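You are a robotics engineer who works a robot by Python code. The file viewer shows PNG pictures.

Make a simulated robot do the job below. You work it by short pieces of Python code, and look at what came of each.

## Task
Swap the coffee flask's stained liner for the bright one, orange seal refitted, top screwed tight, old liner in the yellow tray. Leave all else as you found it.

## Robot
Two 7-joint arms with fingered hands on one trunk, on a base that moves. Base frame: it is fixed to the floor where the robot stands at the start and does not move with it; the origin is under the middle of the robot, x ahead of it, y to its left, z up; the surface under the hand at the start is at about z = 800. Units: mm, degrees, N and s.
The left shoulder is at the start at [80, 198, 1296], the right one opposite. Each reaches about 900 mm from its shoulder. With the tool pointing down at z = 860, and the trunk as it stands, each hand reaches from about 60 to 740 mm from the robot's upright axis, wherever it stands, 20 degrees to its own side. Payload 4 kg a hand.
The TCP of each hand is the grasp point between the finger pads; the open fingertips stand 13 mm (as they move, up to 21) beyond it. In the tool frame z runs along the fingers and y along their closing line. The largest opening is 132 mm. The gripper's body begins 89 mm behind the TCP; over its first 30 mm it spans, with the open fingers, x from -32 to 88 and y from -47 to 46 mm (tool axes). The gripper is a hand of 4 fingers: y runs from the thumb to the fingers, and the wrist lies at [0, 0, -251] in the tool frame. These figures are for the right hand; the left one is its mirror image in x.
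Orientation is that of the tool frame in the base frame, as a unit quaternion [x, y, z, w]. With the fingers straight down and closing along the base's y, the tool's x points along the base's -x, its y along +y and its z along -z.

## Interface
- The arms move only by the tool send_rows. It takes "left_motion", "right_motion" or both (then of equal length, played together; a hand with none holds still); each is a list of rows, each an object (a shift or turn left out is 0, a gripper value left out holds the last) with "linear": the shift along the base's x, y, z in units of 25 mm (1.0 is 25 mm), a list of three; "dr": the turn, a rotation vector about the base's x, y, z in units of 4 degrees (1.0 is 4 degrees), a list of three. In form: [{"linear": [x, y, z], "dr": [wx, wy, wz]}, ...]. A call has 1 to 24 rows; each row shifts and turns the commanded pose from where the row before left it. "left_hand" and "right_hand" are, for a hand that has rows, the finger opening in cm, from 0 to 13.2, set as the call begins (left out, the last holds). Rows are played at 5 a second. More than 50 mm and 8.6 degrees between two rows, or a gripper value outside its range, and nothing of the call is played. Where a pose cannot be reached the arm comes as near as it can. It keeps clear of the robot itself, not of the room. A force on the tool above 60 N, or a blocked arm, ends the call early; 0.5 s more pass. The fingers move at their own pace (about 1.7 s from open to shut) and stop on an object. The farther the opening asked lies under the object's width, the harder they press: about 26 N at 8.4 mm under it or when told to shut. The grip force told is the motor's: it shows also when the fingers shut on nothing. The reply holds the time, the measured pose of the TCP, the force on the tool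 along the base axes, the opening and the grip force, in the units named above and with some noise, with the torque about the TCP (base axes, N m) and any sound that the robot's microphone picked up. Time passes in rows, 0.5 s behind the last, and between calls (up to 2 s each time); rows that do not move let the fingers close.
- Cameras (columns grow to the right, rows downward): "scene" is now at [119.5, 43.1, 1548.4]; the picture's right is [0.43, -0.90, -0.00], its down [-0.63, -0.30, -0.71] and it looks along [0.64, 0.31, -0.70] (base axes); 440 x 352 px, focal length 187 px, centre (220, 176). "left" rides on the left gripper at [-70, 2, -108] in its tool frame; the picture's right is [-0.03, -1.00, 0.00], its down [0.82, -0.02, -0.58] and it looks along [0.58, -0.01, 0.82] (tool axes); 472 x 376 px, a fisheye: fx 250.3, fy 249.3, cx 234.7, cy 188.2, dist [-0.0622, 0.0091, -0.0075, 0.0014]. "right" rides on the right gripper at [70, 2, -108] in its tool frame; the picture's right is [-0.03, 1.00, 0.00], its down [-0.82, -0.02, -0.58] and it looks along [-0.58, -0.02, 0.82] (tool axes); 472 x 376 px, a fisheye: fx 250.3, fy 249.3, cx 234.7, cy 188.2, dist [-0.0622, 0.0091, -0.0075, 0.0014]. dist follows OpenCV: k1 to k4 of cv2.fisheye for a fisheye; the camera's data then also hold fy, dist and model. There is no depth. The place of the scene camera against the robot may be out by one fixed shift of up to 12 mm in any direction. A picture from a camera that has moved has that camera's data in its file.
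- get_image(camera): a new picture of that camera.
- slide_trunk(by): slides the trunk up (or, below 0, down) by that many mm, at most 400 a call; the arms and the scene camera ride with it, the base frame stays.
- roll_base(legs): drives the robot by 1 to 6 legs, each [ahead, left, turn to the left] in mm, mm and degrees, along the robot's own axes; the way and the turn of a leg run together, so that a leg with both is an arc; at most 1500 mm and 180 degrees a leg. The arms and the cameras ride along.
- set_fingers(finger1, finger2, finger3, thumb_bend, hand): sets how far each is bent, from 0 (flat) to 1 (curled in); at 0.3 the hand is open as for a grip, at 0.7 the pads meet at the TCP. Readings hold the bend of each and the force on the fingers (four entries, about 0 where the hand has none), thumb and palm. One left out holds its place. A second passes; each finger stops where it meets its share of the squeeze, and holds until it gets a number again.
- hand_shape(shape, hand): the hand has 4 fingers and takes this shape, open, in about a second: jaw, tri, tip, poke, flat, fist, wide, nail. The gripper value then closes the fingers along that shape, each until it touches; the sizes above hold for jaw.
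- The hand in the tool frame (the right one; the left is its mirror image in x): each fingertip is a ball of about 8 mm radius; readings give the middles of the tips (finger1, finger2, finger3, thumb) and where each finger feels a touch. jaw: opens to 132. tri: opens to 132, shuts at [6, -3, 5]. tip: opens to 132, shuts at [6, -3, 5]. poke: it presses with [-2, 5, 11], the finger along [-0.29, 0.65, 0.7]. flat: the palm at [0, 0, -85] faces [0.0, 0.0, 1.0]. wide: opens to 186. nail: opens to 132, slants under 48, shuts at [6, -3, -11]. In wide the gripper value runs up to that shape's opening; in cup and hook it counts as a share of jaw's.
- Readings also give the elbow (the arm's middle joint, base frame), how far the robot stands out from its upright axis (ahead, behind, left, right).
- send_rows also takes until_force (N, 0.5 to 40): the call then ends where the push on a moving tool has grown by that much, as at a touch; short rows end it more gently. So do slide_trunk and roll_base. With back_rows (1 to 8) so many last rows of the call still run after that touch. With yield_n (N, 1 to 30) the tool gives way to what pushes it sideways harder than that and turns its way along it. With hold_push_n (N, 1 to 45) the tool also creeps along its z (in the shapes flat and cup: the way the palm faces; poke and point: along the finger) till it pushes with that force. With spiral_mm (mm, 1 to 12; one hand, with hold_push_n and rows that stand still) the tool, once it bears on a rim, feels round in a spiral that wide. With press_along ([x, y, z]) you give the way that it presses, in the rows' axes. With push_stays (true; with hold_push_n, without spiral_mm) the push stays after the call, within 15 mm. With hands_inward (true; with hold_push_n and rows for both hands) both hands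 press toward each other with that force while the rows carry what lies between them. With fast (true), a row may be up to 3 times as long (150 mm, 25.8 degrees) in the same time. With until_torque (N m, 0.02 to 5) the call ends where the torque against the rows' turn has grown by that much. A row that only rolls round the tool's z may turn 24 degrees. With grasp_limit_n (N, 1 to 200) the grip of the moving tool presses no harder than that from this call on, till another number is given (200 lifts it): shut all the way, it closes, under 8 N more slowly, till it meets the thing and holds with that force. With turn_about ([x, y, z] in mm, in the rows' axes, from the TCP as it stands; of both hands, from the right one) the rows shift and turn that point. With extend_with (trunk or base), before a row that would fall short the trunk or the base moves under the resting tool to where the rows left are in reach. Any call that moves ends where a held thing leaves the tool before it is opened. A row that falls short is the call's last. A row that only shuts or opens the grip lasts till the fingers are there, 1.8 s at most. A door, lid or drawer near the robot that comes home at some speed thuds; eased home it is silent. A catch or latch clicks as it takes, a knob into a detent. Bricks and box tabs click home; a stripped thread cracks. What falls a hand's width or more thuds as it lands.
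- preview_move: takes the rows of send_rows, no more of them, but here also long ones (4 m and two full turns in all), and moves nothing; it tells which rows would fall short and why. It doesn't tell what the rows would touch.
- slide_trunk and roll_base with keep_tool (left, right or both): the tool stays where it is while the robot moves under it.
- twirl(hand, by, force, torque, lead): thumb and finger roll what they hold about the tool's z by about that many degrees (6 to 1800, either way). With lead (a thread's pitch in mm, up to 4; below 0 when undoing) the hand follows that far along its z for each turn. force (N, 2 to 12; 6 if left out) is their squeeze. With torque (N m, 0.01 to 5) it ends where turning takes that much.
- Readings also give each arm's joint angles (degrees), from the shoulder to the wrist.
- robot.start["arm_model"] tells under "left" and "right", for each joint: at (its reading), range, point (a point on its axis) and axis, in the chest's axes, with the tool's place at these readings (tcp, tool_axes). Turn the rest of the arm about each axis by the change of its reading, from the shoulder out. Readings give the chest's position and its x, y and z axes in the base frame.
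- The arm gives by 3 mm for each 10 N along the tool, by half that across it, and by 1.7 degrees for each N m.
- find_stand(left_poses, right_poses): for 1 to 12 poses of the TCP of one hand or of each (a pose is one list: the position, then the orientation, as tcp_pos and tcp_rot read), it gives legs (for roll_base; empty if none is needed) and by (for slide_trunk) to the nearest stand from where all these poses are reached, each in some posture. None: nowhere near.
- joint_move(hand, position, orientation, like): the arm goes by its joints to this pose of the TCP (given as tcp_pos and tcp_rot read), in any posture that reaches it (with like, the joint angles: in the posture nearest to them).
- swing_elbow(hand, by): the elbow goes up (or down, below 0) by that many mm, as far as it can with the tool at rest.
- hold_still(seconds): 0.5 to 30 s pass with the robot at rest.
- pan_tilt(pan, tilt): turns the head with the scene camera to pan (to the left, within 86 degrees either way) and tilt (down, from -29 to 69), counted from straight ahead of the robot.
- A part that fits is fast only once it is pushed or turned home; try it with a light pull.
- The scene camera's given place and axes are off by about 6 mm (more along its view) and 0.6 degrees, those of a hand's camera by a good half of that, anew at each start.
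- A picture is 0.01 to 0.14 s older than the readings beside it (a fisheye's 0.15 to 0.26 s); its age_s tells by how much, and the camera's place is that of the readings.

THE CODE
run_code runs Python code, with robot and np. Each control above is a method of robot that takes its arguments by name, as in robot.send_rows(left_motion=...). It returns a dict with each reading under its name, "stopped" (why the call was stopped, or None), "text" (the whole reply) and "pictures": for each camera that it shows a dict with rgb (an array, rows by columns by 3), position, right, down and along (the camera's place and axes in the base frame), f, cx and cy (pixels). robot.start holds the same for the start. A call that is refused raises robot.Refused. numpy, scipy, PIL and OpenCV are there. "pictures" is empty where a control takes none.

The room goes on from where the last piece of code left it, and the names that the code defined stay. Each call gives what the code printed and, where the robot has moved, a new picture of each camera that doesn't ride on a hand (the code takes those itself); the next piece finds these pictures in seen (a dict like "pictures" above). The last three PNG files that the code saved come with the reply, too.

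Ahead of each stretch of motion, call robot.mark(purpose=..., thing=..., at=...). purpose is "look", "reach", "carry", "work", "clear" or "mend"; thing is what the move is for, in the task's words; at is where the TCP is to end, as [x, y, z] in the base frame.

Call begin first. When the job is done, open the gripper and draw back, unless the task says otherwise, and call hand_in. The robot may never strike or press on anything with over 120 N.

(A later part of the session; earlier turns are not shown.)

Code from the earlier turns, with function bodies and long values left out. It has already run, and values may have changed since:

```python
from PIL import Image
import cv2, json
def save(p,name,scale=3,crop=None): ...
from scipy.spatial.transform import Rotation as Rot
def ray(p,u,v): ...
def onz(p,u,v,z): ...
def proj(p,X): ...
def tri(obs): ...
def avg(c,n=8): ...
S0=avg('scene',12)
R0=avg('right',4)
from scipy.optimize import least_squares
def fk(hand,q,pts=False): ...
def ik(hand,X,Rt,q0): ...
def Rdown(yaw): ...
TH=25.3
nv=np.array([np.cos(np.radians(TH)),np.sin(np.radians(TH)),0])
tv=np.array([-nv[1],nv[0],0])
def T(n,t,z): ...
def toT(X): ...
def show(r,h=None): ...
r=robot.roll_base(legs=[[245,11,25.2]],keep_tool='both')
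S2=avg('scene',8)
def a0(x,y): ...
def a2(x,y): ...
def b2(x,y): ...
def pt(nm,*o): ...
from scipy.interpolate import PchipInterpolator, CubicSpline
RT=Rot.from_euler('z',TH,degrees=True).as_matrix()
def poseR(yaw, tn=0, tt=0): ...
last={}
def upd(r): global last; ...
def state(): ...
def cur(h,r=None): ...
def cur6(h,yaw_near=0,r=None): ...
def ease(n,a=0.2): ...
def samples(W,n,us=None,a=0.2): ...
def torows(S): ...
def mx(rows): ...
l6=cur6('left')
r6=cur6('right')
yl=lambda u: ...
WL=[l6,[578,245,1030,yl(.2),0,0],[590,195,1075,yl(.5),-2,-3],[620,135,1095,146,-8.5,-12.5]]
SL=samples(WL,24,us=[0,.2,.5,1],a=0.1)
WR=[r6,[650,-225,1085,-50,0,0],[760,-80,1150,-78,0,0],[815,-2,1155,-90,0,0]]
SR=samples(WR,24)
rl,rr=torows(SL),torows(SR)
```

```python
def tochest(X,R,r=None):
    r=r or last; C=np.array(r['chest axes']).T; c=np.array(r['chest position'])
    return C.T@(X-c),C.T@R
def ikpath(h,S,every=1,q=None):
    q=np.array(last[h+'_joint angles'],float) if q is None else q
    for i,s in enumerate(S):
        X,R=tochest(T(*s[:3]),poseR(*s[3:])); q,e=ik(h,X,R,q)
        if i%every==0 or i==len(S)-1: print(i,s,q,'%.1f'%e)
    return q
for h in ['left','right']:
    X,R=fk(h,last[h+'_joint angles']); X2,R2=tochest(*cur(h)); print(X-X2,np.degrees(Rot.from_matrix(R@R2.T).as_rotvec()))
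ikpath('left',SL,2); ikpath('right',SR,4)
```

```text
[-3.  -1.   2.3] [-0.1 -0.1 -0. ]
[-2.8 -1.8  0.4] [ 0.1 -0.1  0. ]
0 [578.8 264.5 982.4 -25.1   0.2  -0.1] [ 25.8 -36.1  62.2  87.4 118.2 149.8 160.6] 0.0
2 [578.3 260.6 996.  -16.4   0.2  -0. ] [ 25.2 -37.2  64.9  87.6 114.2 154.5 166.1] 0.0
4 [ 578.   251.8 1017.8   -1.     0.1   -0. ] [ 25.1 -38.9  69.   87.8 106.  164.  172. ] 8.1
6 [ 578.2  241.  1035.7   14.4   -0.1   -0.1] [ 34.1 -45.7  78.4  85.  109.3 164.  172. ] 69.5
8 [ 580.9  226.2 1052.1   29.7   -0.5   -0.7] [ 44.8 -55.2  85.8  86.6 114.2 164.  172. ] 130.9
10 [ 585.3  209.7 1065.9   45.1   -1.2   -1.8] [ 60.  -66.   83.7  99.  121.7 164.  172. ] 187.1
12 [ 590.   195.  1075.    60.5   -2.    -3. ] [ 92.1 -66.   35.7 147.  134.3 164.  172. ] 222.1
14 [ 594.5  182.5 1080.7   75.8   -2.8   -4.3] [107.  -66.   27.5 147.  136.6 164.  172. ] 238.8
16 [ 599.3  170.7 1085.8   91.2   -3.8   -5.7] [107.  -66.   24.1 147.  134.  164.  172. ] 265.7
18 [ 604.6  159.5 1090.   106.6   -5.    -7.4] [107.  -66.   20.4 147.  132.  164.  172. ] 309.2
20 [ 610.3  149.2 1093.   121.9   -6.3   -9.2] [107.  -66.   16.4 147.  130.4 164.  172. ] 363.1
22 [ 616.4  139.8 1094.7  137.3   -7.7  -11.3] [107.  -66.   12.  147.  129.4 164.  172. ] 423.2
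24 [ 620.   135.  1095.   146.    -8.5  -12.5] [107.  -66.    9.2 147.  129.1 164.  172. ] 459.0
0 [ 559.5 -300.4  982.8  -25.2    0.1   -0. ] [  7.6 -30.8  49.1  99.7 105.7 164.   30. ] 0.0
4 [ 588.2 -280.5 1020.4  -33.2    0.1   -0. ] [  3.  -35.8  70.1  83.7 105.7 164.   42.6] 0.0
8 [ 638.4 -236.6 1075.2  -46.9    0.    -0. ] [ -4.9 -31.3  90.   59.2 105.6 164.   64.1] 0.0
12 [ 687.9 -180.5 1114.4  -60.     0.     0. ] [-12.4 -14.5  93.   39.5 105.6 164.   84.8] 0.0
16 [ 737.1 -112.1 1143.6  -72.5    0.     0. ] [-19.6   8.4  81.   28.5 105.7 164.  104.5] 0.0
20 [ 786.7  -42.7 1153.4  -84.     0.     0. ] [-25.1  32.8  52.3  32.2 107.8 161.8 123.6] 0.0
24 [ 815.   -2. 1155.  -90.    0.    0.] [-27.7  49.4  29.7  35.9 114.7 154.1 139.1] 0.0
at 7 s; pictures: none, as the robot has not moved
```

```python
yl=lambda u:l6[3]+(-205-l6[3])*u
WL=[l6,[578,250,1030,yl(.2),0,0],[590,205,1072,yl(.5),-2,-4],[620,135,1095,-205,-7,-13]]
SL=samples(WL,24,us=[0,.2,.5,1],a=0.1)
rl=torows(SL);print(mx(rl),mx(rr))
ikpath('left',SL,6)
pv=robot.preview_move(left_motion=rl,right_motion=rr);print(pv['text']); print(pv.keys())
if 'fall short' not in pv['text']:
    robot.mark(purpose='reach',thing='coffee flask top',at=T(815,-2,1155).tolist())
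    r=upd(robot.send_rows(left_motion=rl,right_motion=rr)); show(r)
    L1=avg('left',4);R1=avg('right',4);S3=avg('scene',4)
    save(L1,'l.png',2.5);save(R1,'r.png',2.5)
```

```text
(np.float64(11.824708306079698), np.float64(8.143411520942962)) (np.float64(22.427369568193658), np.float64(3.484240603760633))
0 [578.8 264.5 982.4 -25.1   0.2  -0.1] [ 25.8 -36.1  62.2  87.4 118.2 149.8 160.6] 0.0
6 [ 578.2  246.7 1035.4  -66.6   -0.1   -0.1] [ 22.9 -49.3  86.2  77.5 116.3 152.4 120. ] 0.0
12 [ 590.  205. 1072. -115.   -2.   -4.] [ 16.9 -56.4  95.   78.8 120.2 151.5  79.7] 0.0
18 [ 604.6  166.6 1089.  -163.5   -4.4   -8.5] [ 11.4 -57.6  95.   82.9 126.3 147.5  41.3] 0.0
24 [ 620.  135. 1095. -205.   -7.  -13.] [  7.1 -59.1  94.9  84.8 135.7 138.   12.2] 0.0
left hand would fall short: row 6, 7, 8, 9, 10, 11, 12, 13, 14, 15 (row 6: the arm would meet the robot's body; short by 9.0 mm and 8.0 degrees; another posture of the arm reaches the last pose; with extend_with the robot looks for a place from which the rows are in reach)
left fingertips at the last pose, as now bent (base frame): [[486.0, 312.0, 1088.0], [521.0, 313.0, 1097.0], [521.0, 461.0, 1095.0], [486.0, 460.0, 1086.0]]
right fingertips at the last pose, as now bent (base frame): [[797.0, 393.0, 1150.0], [813.0, 360.0, 1150.0], [679.0, 297.0, 1150.0], [663.0, 330.0, 1150.0]]
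dict_keys(['stopped', 'text', 'left hand would fall short', 'left fingertips at the last pose, as now bent (base frame)', 'right fingertips at the last pose, as now bent (base frame)', 'pictures'])
at 7 s; pictures: scene
```

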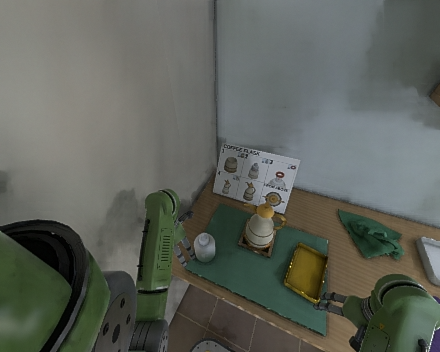

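```python
yl=lambda u:l6[3]+(-215-l6[3])*u
WL=[l6,[592,258,1022,yl(.2),0,0],[645,232,1058,yl(.5),-3,-3],[700,205,1080,-215,-9,-8]]
SL=samples(WL,24,us=[0,.2,.5,1],a=0.06)
rl=torows(SL);print(mx(rl),mx(rr))
ikpath('left',SL,6)
pv=robot.preview_move(left_motion=rl,right_motion=rr);print(pv['text'])
if 'fall short' not in pv['text']:
    robot.mark(purpose='reach',thing='coffee flask top',at=T(815,-2,1155).tolist())
    r=upd(robot.send_rows(left_motion=rl,right_motion=rr)); show(r)
    L1=avg('left',4);R1=avg('right',4);S3=avg('scene',4)
    save(L1,'l.png',2.5);save(R1,'r.png',2.5)
```

```text
(np.float64(11.382212931178508), np.float64(8.2984559878131)) (np.float64(22.427369568193658), np.float64(3.484240603760633))
0 [578.8 264.5 982.4 -25.1   0.2  -0.1] [ 25.8 -36.1  62.2  87.4 118.2 149.8 160.6] 0.0
6 [ 596.6  255.7 1027.9  -70.5   -0.1   -0.1] [ 23.4 -43.2  83.9  73.1 117.8 150.7 117.1] 0.0
12 [ 645.  232. 1058. -120.   -3.   -3.] [ 19.6 -39.4  94.5  58.5 125.8 145.6  76.9] 0.0
18 [ 678.1  215.8 1073.7 -169.6   -6.    -5.6] [ 18.2 -33.   95.   52.7 131.1 143.6  31.8] 0.0
24 [ 700.  205. 1080. -215.   -9.   -8.] [ 18.  -29.5  95.   48.9 137.8 139.4  -9.1] 0.0
every row is in reach
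left fingertips at the last pose, as now bent (base frame): [[515.0, 414.0, 1076.0], [550.0, 408.0, 1083.0], [576.0, 554.0, 1076.0], [541.0, 559.0, 1069.0]]
right fingertips at the last pose, as now bent (base frame): [[797.0, 393.0, 1150.0], [813.0, 360.0, 1150.0], [679.0, 297.0, 1150.0], [663.0, 330.0, 1150.0]]
stopped: None
time: 13.3
left_tcp_pos: [544.9, 483.2, 1080.9]
left_tcp_rot: [0.991, -0.087, 0.1, 0.032]
left_contact_force: [-0.2, -0.1, 0.1]
left_moment: [0.0, 0.0, 0.02]
left_gripper_width: 131.8
left_gripper_force: 0.2
left_bend: [0.3, 0.3, 0.3, 0.3]
left_finger forces: [0.1, 0.0, 0.0, 0.0, 0.0, 0.0]
left_joint angles: [17.8, -29.1, 91.3, 55.6, 133.2, 145.4, -13.1]
right_tcp_pos: [738.7, 347.1, 1155.1]
right_tcp_rot: [0.536, 0.844, 0.001, -0.001]
right_contact_force: [1.2, -0.6, 0.5]
right_moment: [0.0, 0.0, 0.0]
right_gripper_width: 131.8
right_gripper_force: 0.0
right_bend: [0.3, 0.3, 0.3, 0.3]
right_finger forces: [0.1, 0.1, 0.1, 0.0, 0.0, 0.1]
right_joint angles: [-27.6, 44.8, 44.3, 23.0, 121.5, 146.2, 145.8]
left joints allow a turn about the tool's z of: [160.0, -200.0]
right joints allow a turn about the tool's z of: [40.0, -320.0]
trunk travel left (down, up): [-824.0, 16.0]
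robot x, y, heading: [208.4, 51.7, 22.1]
chest position: [213.2, 53.9, 1411.2]
at 13 s; pictures: scene, l.png, r.png
```

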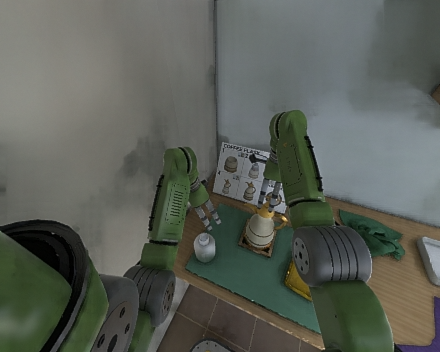

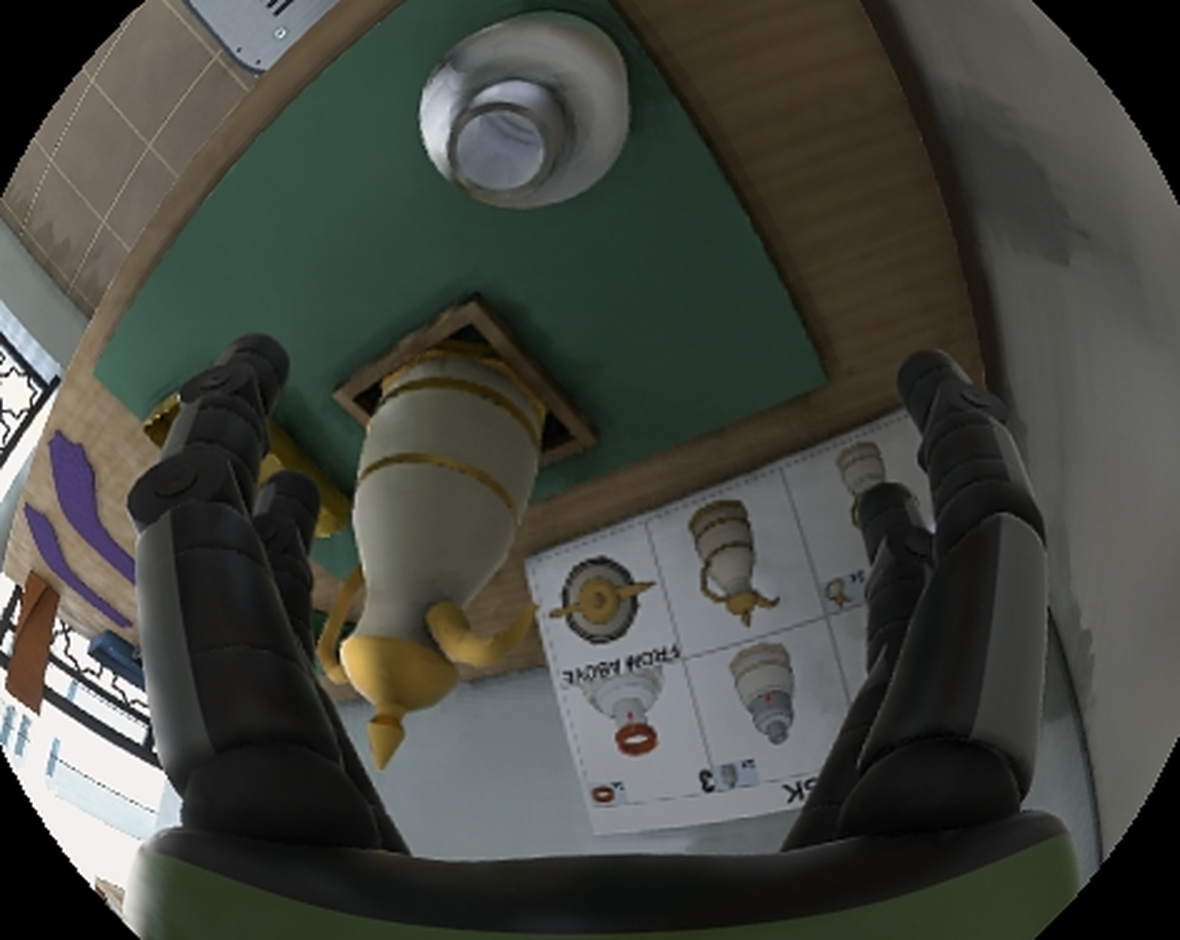

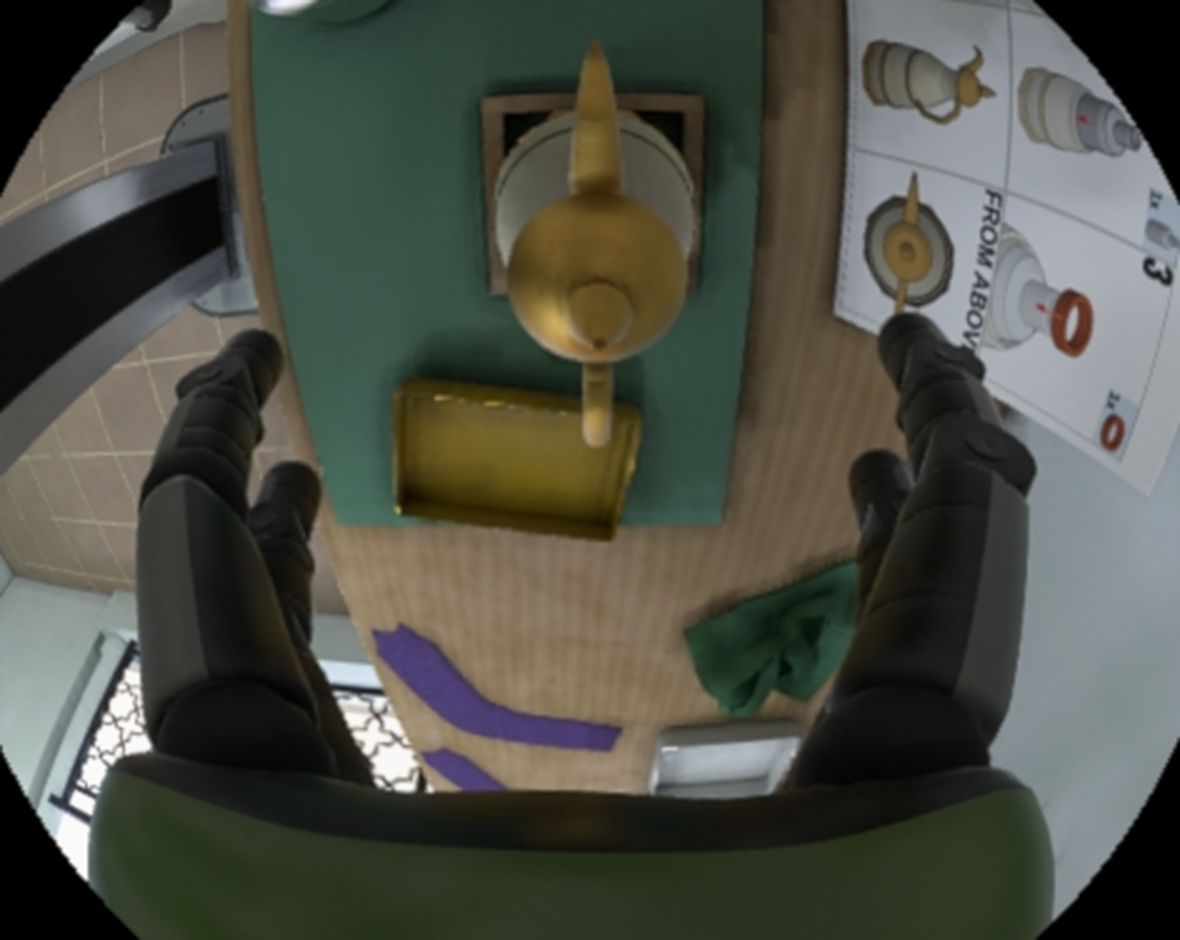

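```python
from PIL import ImageDraw
def planeview(p,O,ex,ey,xr,yr,s=4,grid=None,name=None,gain=1.0):
    # samples plane O+x*ex+y*ey (table frame); y is up in the picture
    xs=np.arange(xr[0],xr[1],1/s)+.5/s; ys=np.arange(yr[1],yr[0],-1/s)-.5/s
    Xg,Yg=np.meshgrid(xs,ys); Pn=np.array(O)[None,:]+Xg.reshape(-1,1)*np.array(ex)+Yg.reshape(-1,1)*np.array(ey)
    uv=proj(p,Pn@RT.T).astype(np.float32)
    im=cv2.remap(p['rgb'].astype(np.float32),uv[:,0].reshape(Xg.shape),uv[:,1].reshape(Xg.shape),cv2.INTER_CUBIC)
    im=Image.fromarray(np.clip(im*gain,0,255).astype(np.uint8))
    if grid:
        d=ImageDraw.Draw(im,'RGBA')
        for x in np.arange(np.ceil(xr[0]/grid)*grid,xr[1],grid):
            d.line([((x-xr[0])*s,0),((x-xr[0])*s,im.height)],fill=(0,255,255,70)); d.text(((x-xr[0])*s+2,2),'%d'%x,fill=(255,255,0,255))
        for y in np.arange(np.ceil(yr[0]/grid)*grid,yr[1],grid):
            d.line([(0,(yr[1]-y)*s),(im.width,(yr[1]-y)*s)],fill=(0,255,255,70)); d.text((2,(yr[1]-y)*s-11),'%d'%y,fill=(255,255,0,255))
    if name: im.save(name)
    return im
def h(p,x,y): return (p,x/2.5-.5,y/2.5-.5)
print(toT(L1['position']),toT(R1['position']))
pt('finial',h(L1,381,769),h(R1,599,344))
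pt('spout',h(L1,538,606),h(R1,594,42))
pt('frFL',h(L1,476,294),h(R1,482,97))
pt('frBL',h(L1,598,441),h(R1,703,95))
pt('frFR',h(L1,333,396),h(R1,492,293))
pt('matBL',h(L1,829,382),b2(315,95),(S0,177,169))
pt('matFR',h(L1,95,376),h(R1,337,524),h(R0,556,240))
pt('liner mouth',h(L1,499,153),a0(147,908),b2(203,335))
planeview(L1,[1005,0,800],[0,-1,0],[0.25,0,0.97],(-330,120),(0,320),s=2.6,name='p1.png',gain=1.5)
planeview(R1,[1005,0,800],[0,-1,0],[0.25,0,0.97],(-330,120),(0,320),s=2.6,name='p2.png',gain=1.3)
c=toT(L1['position']); d=np.array([820,-2,0])-c; d[2]=0; d/=np.linalg.norm(d); ex=np.array([d[1],-d[0],0])
planeview(L1,[820,-2,0],ex,[0,0,1],(-110,110),(780,1120),s=3.5,grid=20,name='p3.png',gain=1.5)
```

```text
[ 626.2  259.1 1170.9] [ 816.1   66.6 1260.6]
finial [ 817.7   -2.9 1099.3] [0.4 0.4]
spout [ 819.4   90.4 1020.9] [0.6 0.6]
frFL [744.7  71.9 826.8] [0.6 0.6]
frBL [891.9  69.7 834. ] [0.8 0.8]
frFR [743.2 -73.9 835.9] [0.7 0.7]
matBL [930.9 242.7 818.7] [6.8 2.6 4.6]
matFR [ 554.9 -310.5  813.4] [5.5 3.9 3.6]
liner mouth [649.2 193.7 966.1] [6.8 4.  7.4]
at 13 s; pictures: p1.png, p2.png, p3.png
```

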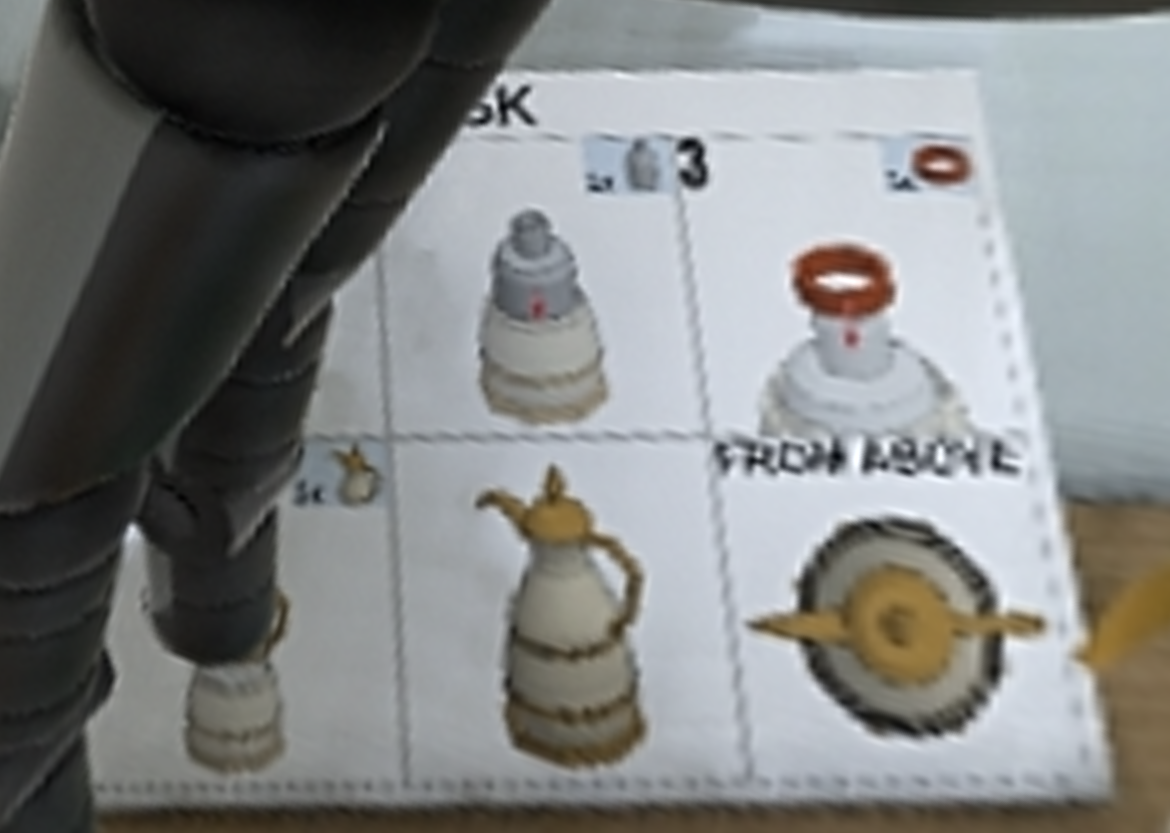

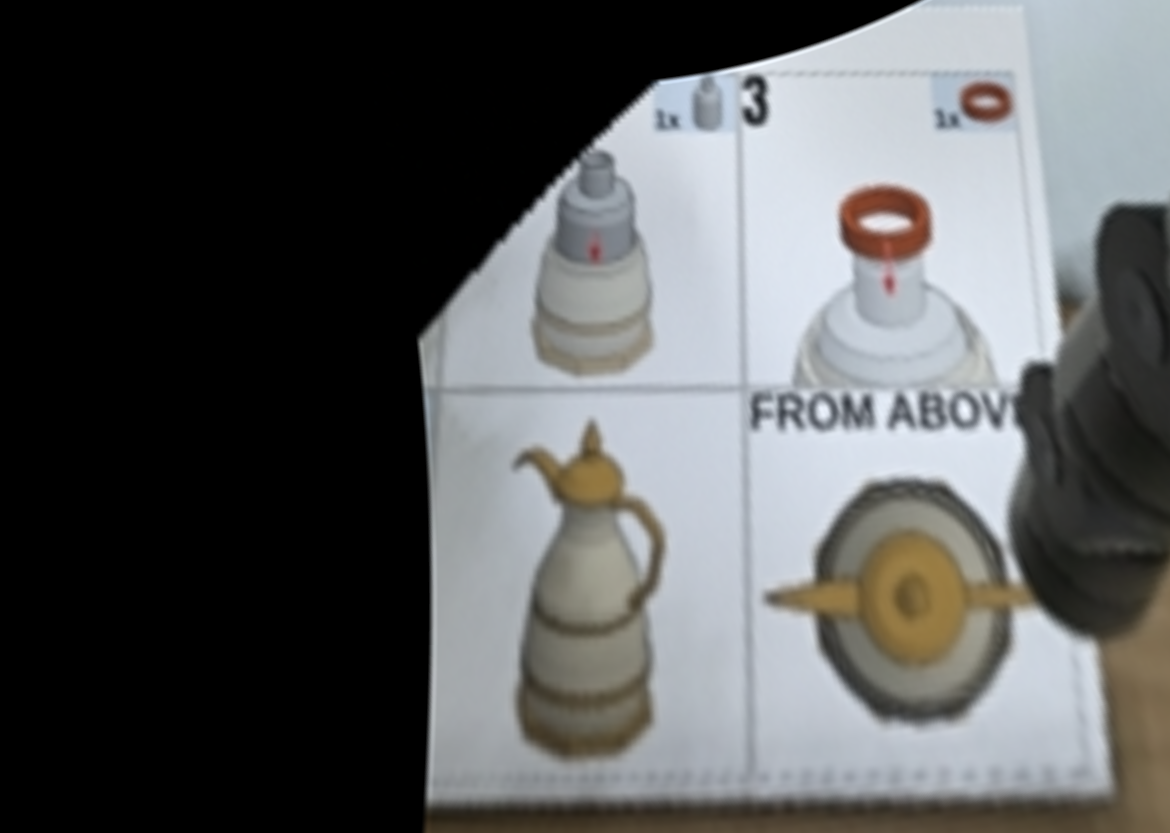

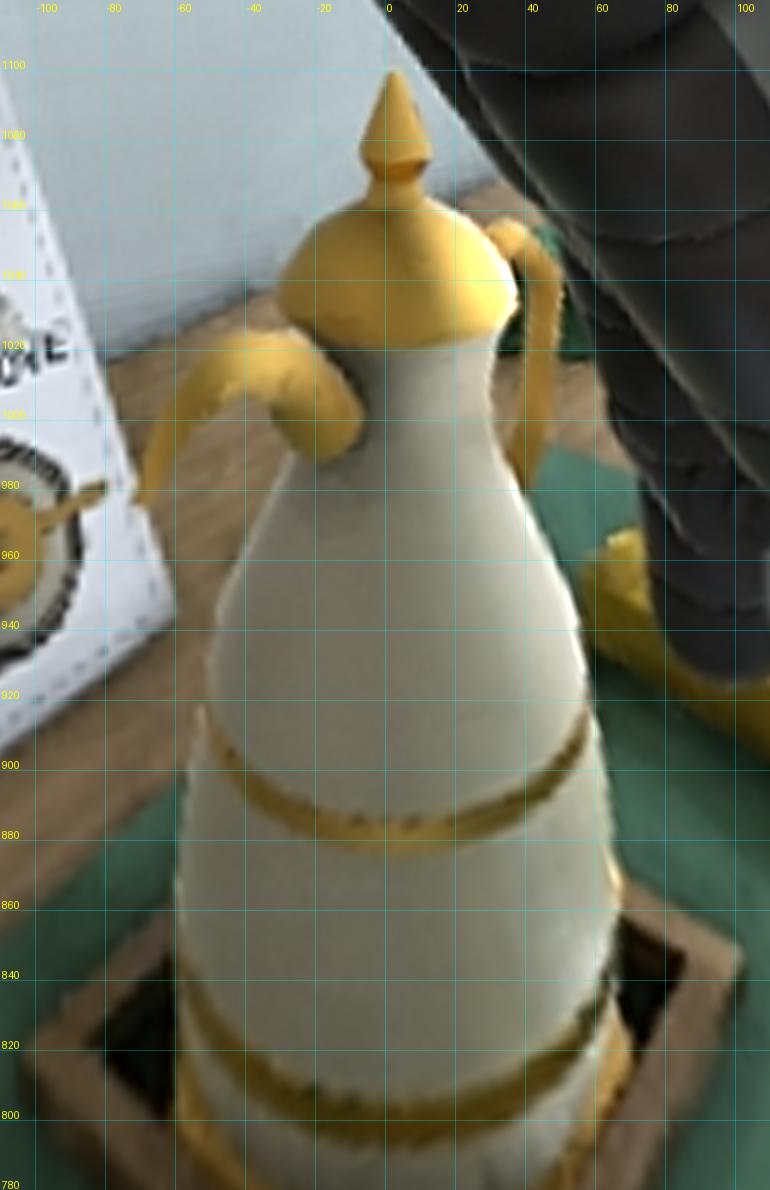

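```python
def tipsview(p,hd,name,r=None,s=7,w=28):
    r=r or last; X,R=cur(hd,r); ims=[]
    for tp in np.array(r[hd+'_fingertips']):
        tp=np.round(tp)
        C=X+R@tp; u,v=proj(p,C)[0]
        d=C-p['position']; D=np.linalg.norm(d); d/=D; e1=np.cross(d,[0.3,0.2,1]);e1/=np.linalg.norm(e1);e2=np.cross(d,e1)
        a=np.linspace(0,2*np.pi,40); uv=proj(p,C+8*(np.outer(np.cos(a),e1)+np.outer(np.sin(a),e2)))
        x0,y0=int(u-w),int(v-w)
        im=Image.fromarray(np.clip(p['rgb']*1.6,0,255).astype(np.uint8)).crop((x0,y0,x0+2*w,y0+2*w)).resize((2*w*s,2*w*s),Image.BICUBIC)
        dr=ImageDraw.Draw(im); dr.line([((x-x0+.5)*s,(y-y0+.5)*s) for x,y in uv],fill=(255,0,0)); ims.append(im)
    o=Image.new('RGB',(4*w*s,4*w*s))
    for i,im in enumerate(ims): o.paste(im,((i%2)*2*w*s,(i//2)*2*w*s))
    o.save(name)
print(last['left_fingertips'],last['right_fingertips'])
tipsview(L1,'left','tl.png');tipsview(R1,'right','tr.png')
planeview(R1,[817.7,-2.7,1038],[0,-1,0],[1,0,0],(-110,110),(-60,60),s=5,grid=10,name='p3.png',gain=1.2)
```

```text
[[-17.7, 74.4, 5.2], [18.1, 74.2, 4.7], [18.1, -73.5, 5.1], [-18.5, -74.2, 5.1]] [[18.7, 74.2, 5.6], [-18.5, 74.0, 4.7], [-18.1, -73.6, 4.7], [17.3, -73.4, 5.1]]
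at 13 s; pictures: tl.png, tr.png, p3.png
```

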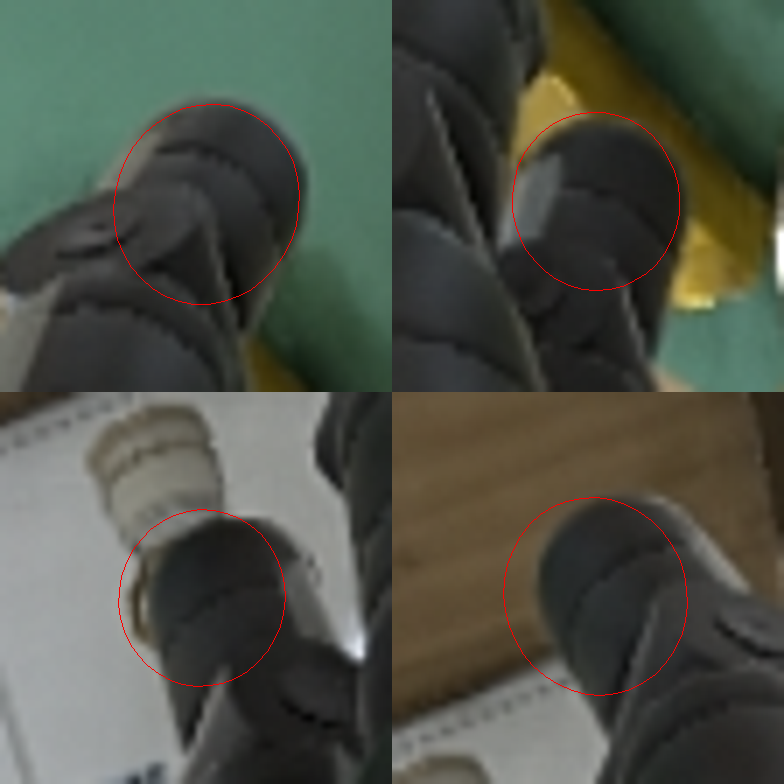

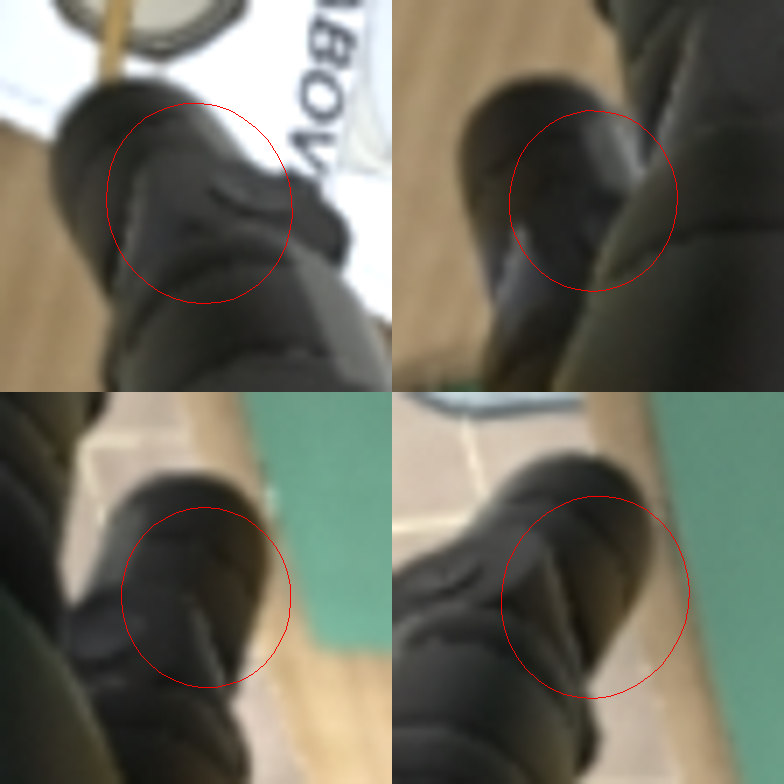

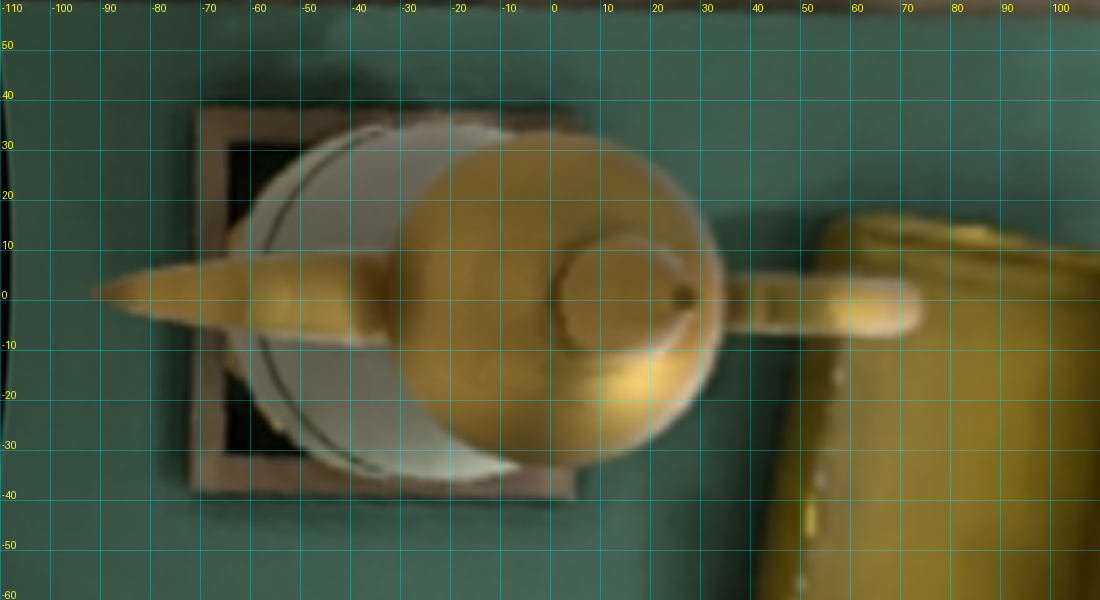

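```python
CMD={'left':SL[-1].copy(),'right':SR[-1].copy()}
def go(hd,W,n,us=None,a=0.25,grip=None,start=None,check=True,quiet=False,**kw):
    s0=CMD[hd] if start is None else start
    S=samples([s0]+list(W),n,us=us,a=a); rows=torows(S)
    if check:
        pv=robot.preview_move(**{hd+'_motion':rows})
        if 'fall short' in pv['text']:
            print(pv['text']); raise RuntimeError('not in reach')
    args={hd+'_motion':rows}; args.update(kw)
    if grip is not None: args[hd+'_hand']=grip
    r=upd(robot.send_rows(**args))
    CMD[hd]=S[-1].copy()
    if r['stopped']: CMD[hd]=cur6(hd,S[-1][3])
    if not quiet: brief(hd)
    return r
def brief(hd,r=None):
    r=r or last
    print('t',r['time'],'stopped',r['stopped'],'| pose',cur6(hd,CMD[hd][3],r),'cmd',CMD[hd])
    F=RT.T@np.array(r[hd+'_contact_force']);M=RT.T@np.array(r[hd+'_moment'])
    print('  F',F,'M',np.round(M,2).tolist(),'w',r[hd+'_gripper_width'],'gf',r[hd+'_gripper_force'],'ff',r[hd+'_finger forces'])
    print('  tips',r[hd+'_fingertips'],'q',r[hd+'_joint angles'])
    known=['time','trunk travel','robot x','stands out','chest ','head pan','left_tcp','right_tcp']+[s+k for s in ['left_','right_'] for k in ['contact_force','moment','gripper','shape','bend','finger forces','fingertips','joint','elbow']]
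    for ln in r['text'].split('\n'):
        if not any(ln.startswith(k) for k in known): print('  ',ln)
robot.mark(purpose='reach',thing='coffee flask top',at=T(820,-3.5,1021).tolist())
r=go('right',[[819.5,-3.3,1110,-90],[820,-3.5,1021,-90]],9,grip=9.2,until_force=None) if False else go('right',[[819.5,-3.3,1110,-90],[820,-3.5,1021,-90]],9,grip=9.2)
R2=avg('right',4);L2=avg('left',4)
save(R2,'r.png',2.5);save(L2,'l.png',2.5)
```

```text
t 15.5 stopped None | pose [ 820.2   -6.  1021.7  -90.1    0.2   -0. ] cmd [ 820.    -3.5 1021.   -90.     0.     0. ]
  F [ 0.1  0.7 -0.2] M [-0.03, 0.03, 0.0] w 87.0 gf 0.1 ff [0.0, 0.0, 0.0, 0.0, 0.0, 0.0]
  tips [[17.5, 52.9, 5.1], [-18.4, 53.2, 5.1], [-17.6, -52.3, 5.1], [18.2, -54.3, 4.5]] q [-27.2, 41.4, 26.9, 31.6, 136.9, 124.0, 160.8]
   right joints allow a turn about the tool's z of: [10.0, -340.0]
at 15 s; pictures: scene, r.png, l.png
```

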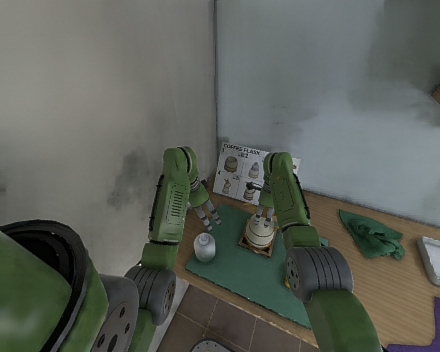

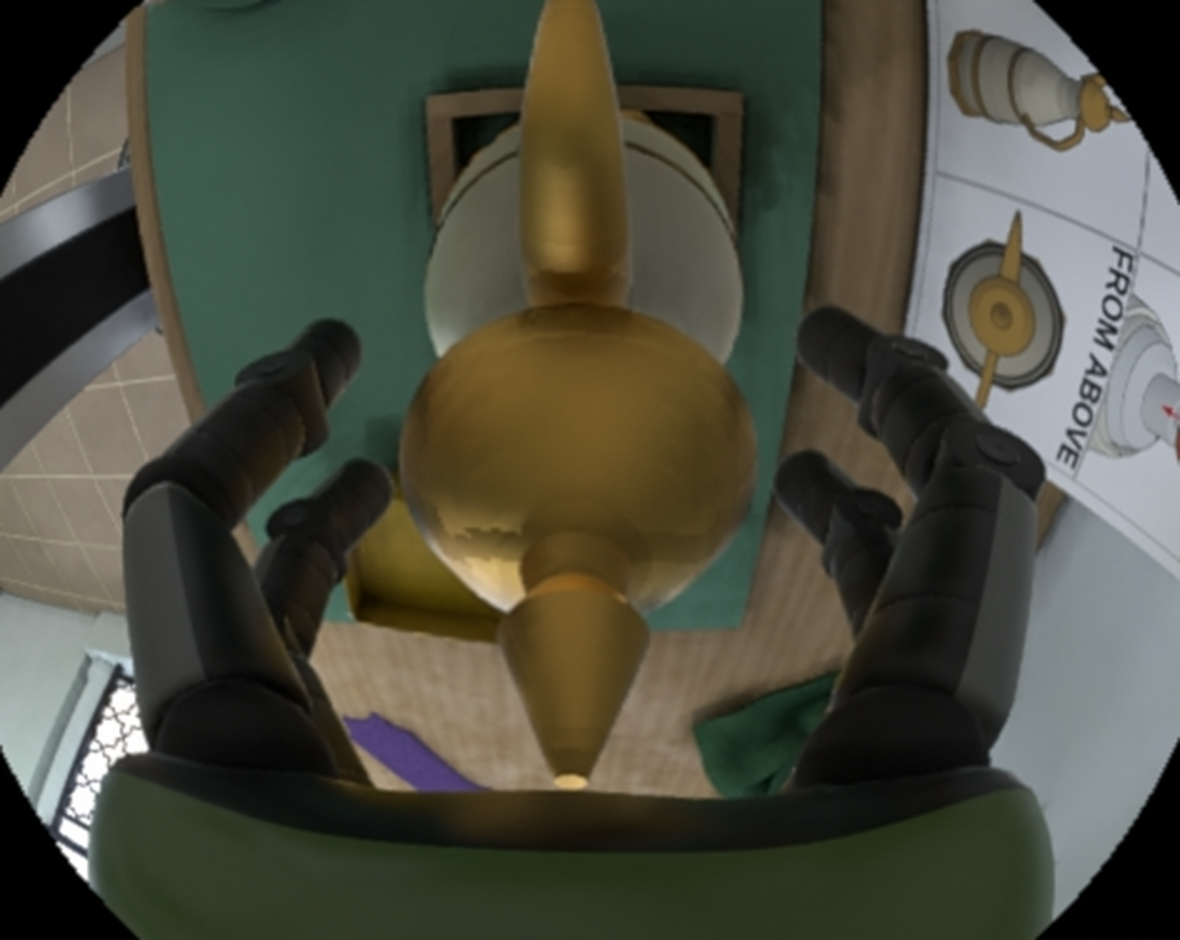

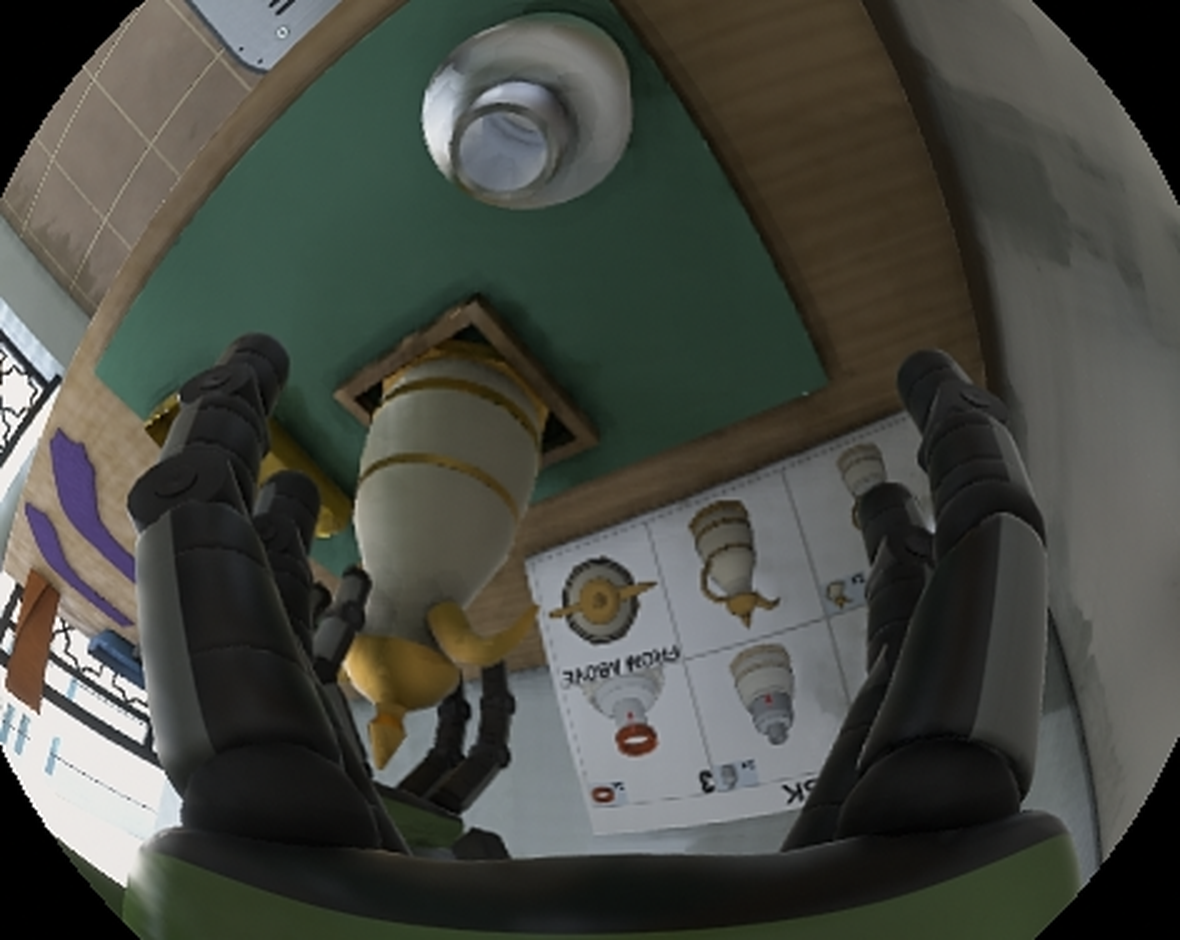

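```python
print(toT(R1['position']),toT(R2['position']),toT(L1['position']),toT(L2['position']))
def corr(p,d):
    A=np.array([p['right'],p['down'],p['along']]).T
    q=dict(p); q['position']=p['position']+A@d[:3]; B=A@Rot.from_rotvec(np.radians(d[3:])).as_matrix()
    q['right'],q['down'],q['along']=B.T; return q
OBS=[] # (name,cam,pic,u,v,sigma)
def ob(nm,cam,p,x,y,sig=0.7): OBS.append((nm,cam,p,x/2.5-.5,y/2.5-.5,sig))
for nm,l,r1,r2 in [('finial',(381,769),(599,344),(571,781)),('spout',(538,606),(594,42),None),('frFL',(476,294),(482,97),(426,96)),('frBL',(598,441),(703,95),(743,92)),('frFR',(333,396),(492,293),None),('matFR',(95,376),(337,524),None),('matBR',None,(721,523),(740,628))]:
    if l: ob(nm,'left',L1,*l)
    if r1: ob(nm,'right',R1,*r1)
    if r2: ob(nm,'right',R2,*r2,sig=1.5 if nm=='finial' else .7)
ob('matFR','right',R0,556,240); ob('matBR','right',R0,773,683)
OBS.append(('frFR','right',R0,370+272/6-.5,110+283/6-.5,1.)); OBS.append(('frFL','right',R0,370+592/6-.5,110+132/6-.5,1.))
# fingertips, in told camera frames
TIP=[]
shiftsT={'left':[(2.6,-2.1),(2.3,-.4),(3.1,-.3),(3.6,-2)],'right':[(-9.6,-5.3),(-8.6,-6.9),(-1.7,-6.7),(-3.4,-7.7)]}
mount={'left':dict(position=np.array([-70,2,-108.]),right=np.array([-.03,-1,0.]),down=np.array([.82,-.02,-.58]),along=np.array([.58,-.01,.82])),'right':None}
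X0={'left':(np.array([544.9,483.2,1080.9]),Rot.from_quat([0.991,-0.087,0.1,0.032]).as_matrix(),L1),'right':(np.array([738.7,347.1,1155.1]),Rot.from_quat([0.536,0.844,0.001,-0.001]).as_matrix(),R1)}
tp0={'left':[[-18,74,5],[18,74,5],[18,-74,5],[-18,-74,5]],'right':[[19,74,6],[-18,74,5],[-18,-74,5],[17,-73,5]]}
for hd in ['left','right']:
    X,R,p=X0[hd]
    for tp,s in zip(tp0[hd],shiftsT[hd]):
        uv=proj(p,X+R@np.array(tp,float))[0]+s
        TIP.append((hd,p,X,R,np.sign(tp)*np.array([18,74,5.]),uv))
def bundle(verbose=True):
    names=sorted(set(o[0] for o in OBS)); P0=[tri([(o[2],o[3],o[4]) for o in OBS if o[0]==n])[0] for n in names]
    def f(x):
        D={'left':x[:6],'right':x[6:12]}; ty,tz=x[12:14]; Pt=x[14:].reshape(-1,3); res=[]
        for nm,c,p,u,v,s in OBS: res+=list((proj(corr(p,D[c]),Pt[names.index(nm)])[0]-[u,v])/s)
        for hd,p,X,R,tp,uv in TIP: res+=list((proj(corr(p,D[hd]),X+R@(tp+[0,np.sign(tp[1])*ty,tz]))[0]-uv)/1.2)
        for c in D: res+=list(D[c]/[2,2,3,.25,.25,.25])
        res+=[ty/1.,tz/1.5]; return np.array(res)
    s=least_squares(f,np.r_[np.zeros(14),np.ravel(P0)]); x=s.x
    if verbose:
        print('left',np.round(x[:6],2).tolist(),'right',np.round(x[6:12],2).tolist(),x[12:14],'rms',np.sqrt(np.mean(s.fun**2)))
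        for n,Pn in zip(names,x[14:].reshape(-1,3)): print(n,toT(Pn))
    return {'left':x[:6],'right':x[6:12]}
DC=bundle()
planeview(corr(R2,DC['right']),[820,-4,1038],[0,-1,0],[1,0,0],(-60,60),(-60,60),s=7,grid=10,name='p3.png',gain=1.4)
```

```text
[ 816.1   66.6 1260.6] [ 821.3   63.5 1128.7] [ 626.2  259.1 1170.9] [ 625.9  260.2 1172.2]
left [-1.65, 0.38, 3.0, 0.01, -0.05, 0.14] right [3.78, 2.91, -0.81, -0.46, -0.15, 0.11] [-1.5  0.4] rms 0.6946975117177757
finial [ 820.7   -8.8 1097.1]
frBL [897.8  64.2 827.1]
frFL [746.8  67.6 823.3]
frFR [744.2 -83.4 826.1]
matBR [ 934.3 -319.4  816.1]
matFR [ 556.8 -310.4  817.1]
spout [ 822.4   86.4 1017.9]
at 15 s; pictures: p3.png
```

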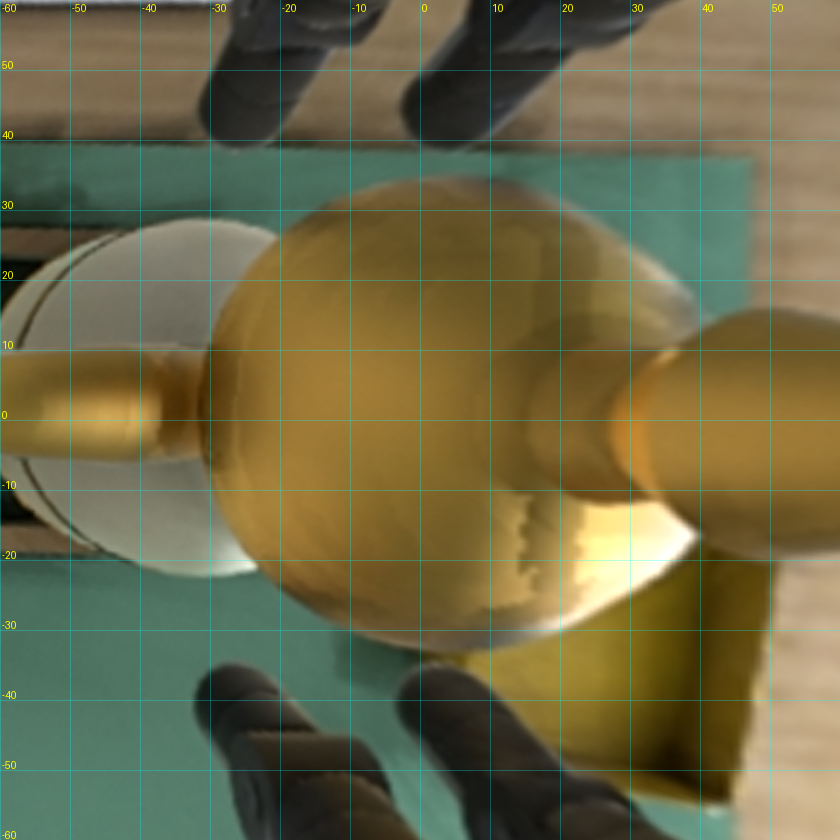

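```python
robot.mark(purpose='reach',thing='coffee flask top',at=T(820.5,-7,1021).tolist())
c=CMD['right']+[0.5,-1,0,0,0,0]
r=go('right',[c],6,grip=0,check=False)
print(r['text'])
```

```text
t 19.5 stopped None | pose [ 822.1   -6.9 1019.6  -90.1    0.1   -0.4] cmd [ 820.5   -4.5 1021.   -90.     0.     0. ]
  F [-0.8 -0.2 -2. ] M [-0.09, -0.19, 0.01] w 39.8 gf 26.3 ff [24.8, 23.5, 22.1, 0.0, 22.5, 0.0]
  tips [[17.9, 26.3, 5.3], [-17.4, 27.8, 5.5], [-17.5, -25.8, 4.3], [18.9, -24.5, 3.1]] q [-27.2, 41.1, 27.1, 31.8, 136.7, 123.8, 160.8]
   right_touch: [[15.6, 21.9, 3.9], [-15.8, 24.0, 4.5], [-15.4, -23.6, 4.7], [16.6, -24.9, -6.3]]
   right joints allow a turn about the tool's z of: [10.0, -340.0]
time: 19.5
left_tcp_pos: [544.7, 484.4, 1082.5]
left_tcp_rot: [0.991, -0.086, 0.1, 0.031]
left_contact_force: [-0.4, -0.4, -0.6]
left_moment: [0.0, 0.0, 0.01]
left_gripper_width: 131.8
left_gripper_force: 0.1
left_shape: jaw
left_bend: [0.3, 0.3, 0.3, 0.3]
left_finger forces: [0.1, 0.1, 0.0, 0.0, 0.0, 0.1]
left_fingertips: [[-17.7, 74.4, 5.2], [18.1, 74.2, 4.7], [18.1, -73.5, 5.1], [-18.5, -74.2, 5.1]]
left_joint angles: [17.9, -28.0, 89.0, 57.9, 131.2, 148.2, -15.1]
left_elbow: [272.7, 320.3, 1213.5]
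right_tcp_pos: [746.2, 345.1, 1019.6]
right_tcp_rot: [0.536, 0.844, 0.003, 0.001]
right_contact_force: [-0.7, -0.5, -2.0]
right_moment: [0.0, -0.21, 0.01]
right_gripper_width: 39.8
right_gripper_force: 26.3
right_shape: jaw
right_bend: [0.59, 0.58, 0.59, 0.58]
right_finger forces: [24.8, 23.5, 22.1, 0.0, 22.5, 0.0]
right_fingertips: [[17.9, 26.3, 5.3], [-17.4, 27.8, 5.5], [-17.5, -25.8, 4.3], [18.9, -24.5, 3.1]]
right_touch: [[15.6, 21.9, 3.9], [-15.8, 24.0, 4.5], [-15.4, -23.6, 4.7], [16.6, -24.9, -6.3]]
right_joint angles: [-27.2, 41.1, 27.1, 31.8, 136.7, 123.8, 160.8]
right_elbow: [539.7, 111.1, 1255.8]
right joints allow a turn about the tool's z of: [10.0, -340.0]
trunk travel left (down, up): [-824.0, 16.0]
robot x, y, heading: [208.4, 51.7, 22.1]
stands out: [673.0, 275.0, 368.0, 287.0]
chest position: [212.8, 55.3, 1411.9]
chest axes: [[0.9272, 0.3746, -0.0029], [-0.3746, 0.9272, -0.0012], [0.0023, 0.0022, 1.0]]
head pan, tilt: [25.8, 44.3]
at 19 s; pictures: scene
```

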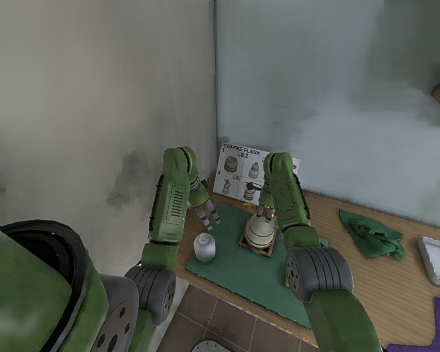

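```python
R3=avg('right',3)
grip0=dict(last)
robot.mark(purpose='work',thing='coffee flask top',at=T(822,-7,1024).tolist())
c=CMD['right']+[0.5,0,2.5,100,0,0]
r=go('right',[c],14,a=0.15)
R4=avg('right',3);L4=avg('left',3)
save(R4,'r.png',2);save(L4,'l.png',2)
```

```text
t 22.7 stopped None | pose [ 820.9   -6.2 1021.6   10.2    0.5    0.1] cmd [ 821.    -4.5 1023.5   10.     0.     0. ]
  F [ 0.3  0.5 -6.8] M [0.13, 0.01, -0.01] w 39.8 gf 25.9 ff [25.1, 25.2, 23.8, 0.0, 24.5, 0.1]
  tips [[17.9, 26.3, 5.3], [-17.4, 27.8, 5.5], [-17.5, -25.8, 4.3], [18.8, -25.3, 3.9]] q [-27.1, 39.7, 36.8, 19.2, 140.9, 117.3, 64.2]
   right_touch: [[16.3, 22.2, 4.1], [-16.0, 23.8, 5.6], [-15.7, -23.8, 4.6], [16.0, -24.0, -5.3]]
   right joints allow a turn about the tool's z of: [110.0, -240.0]
at 23 s; pictures: scene, r.png, l.png
```

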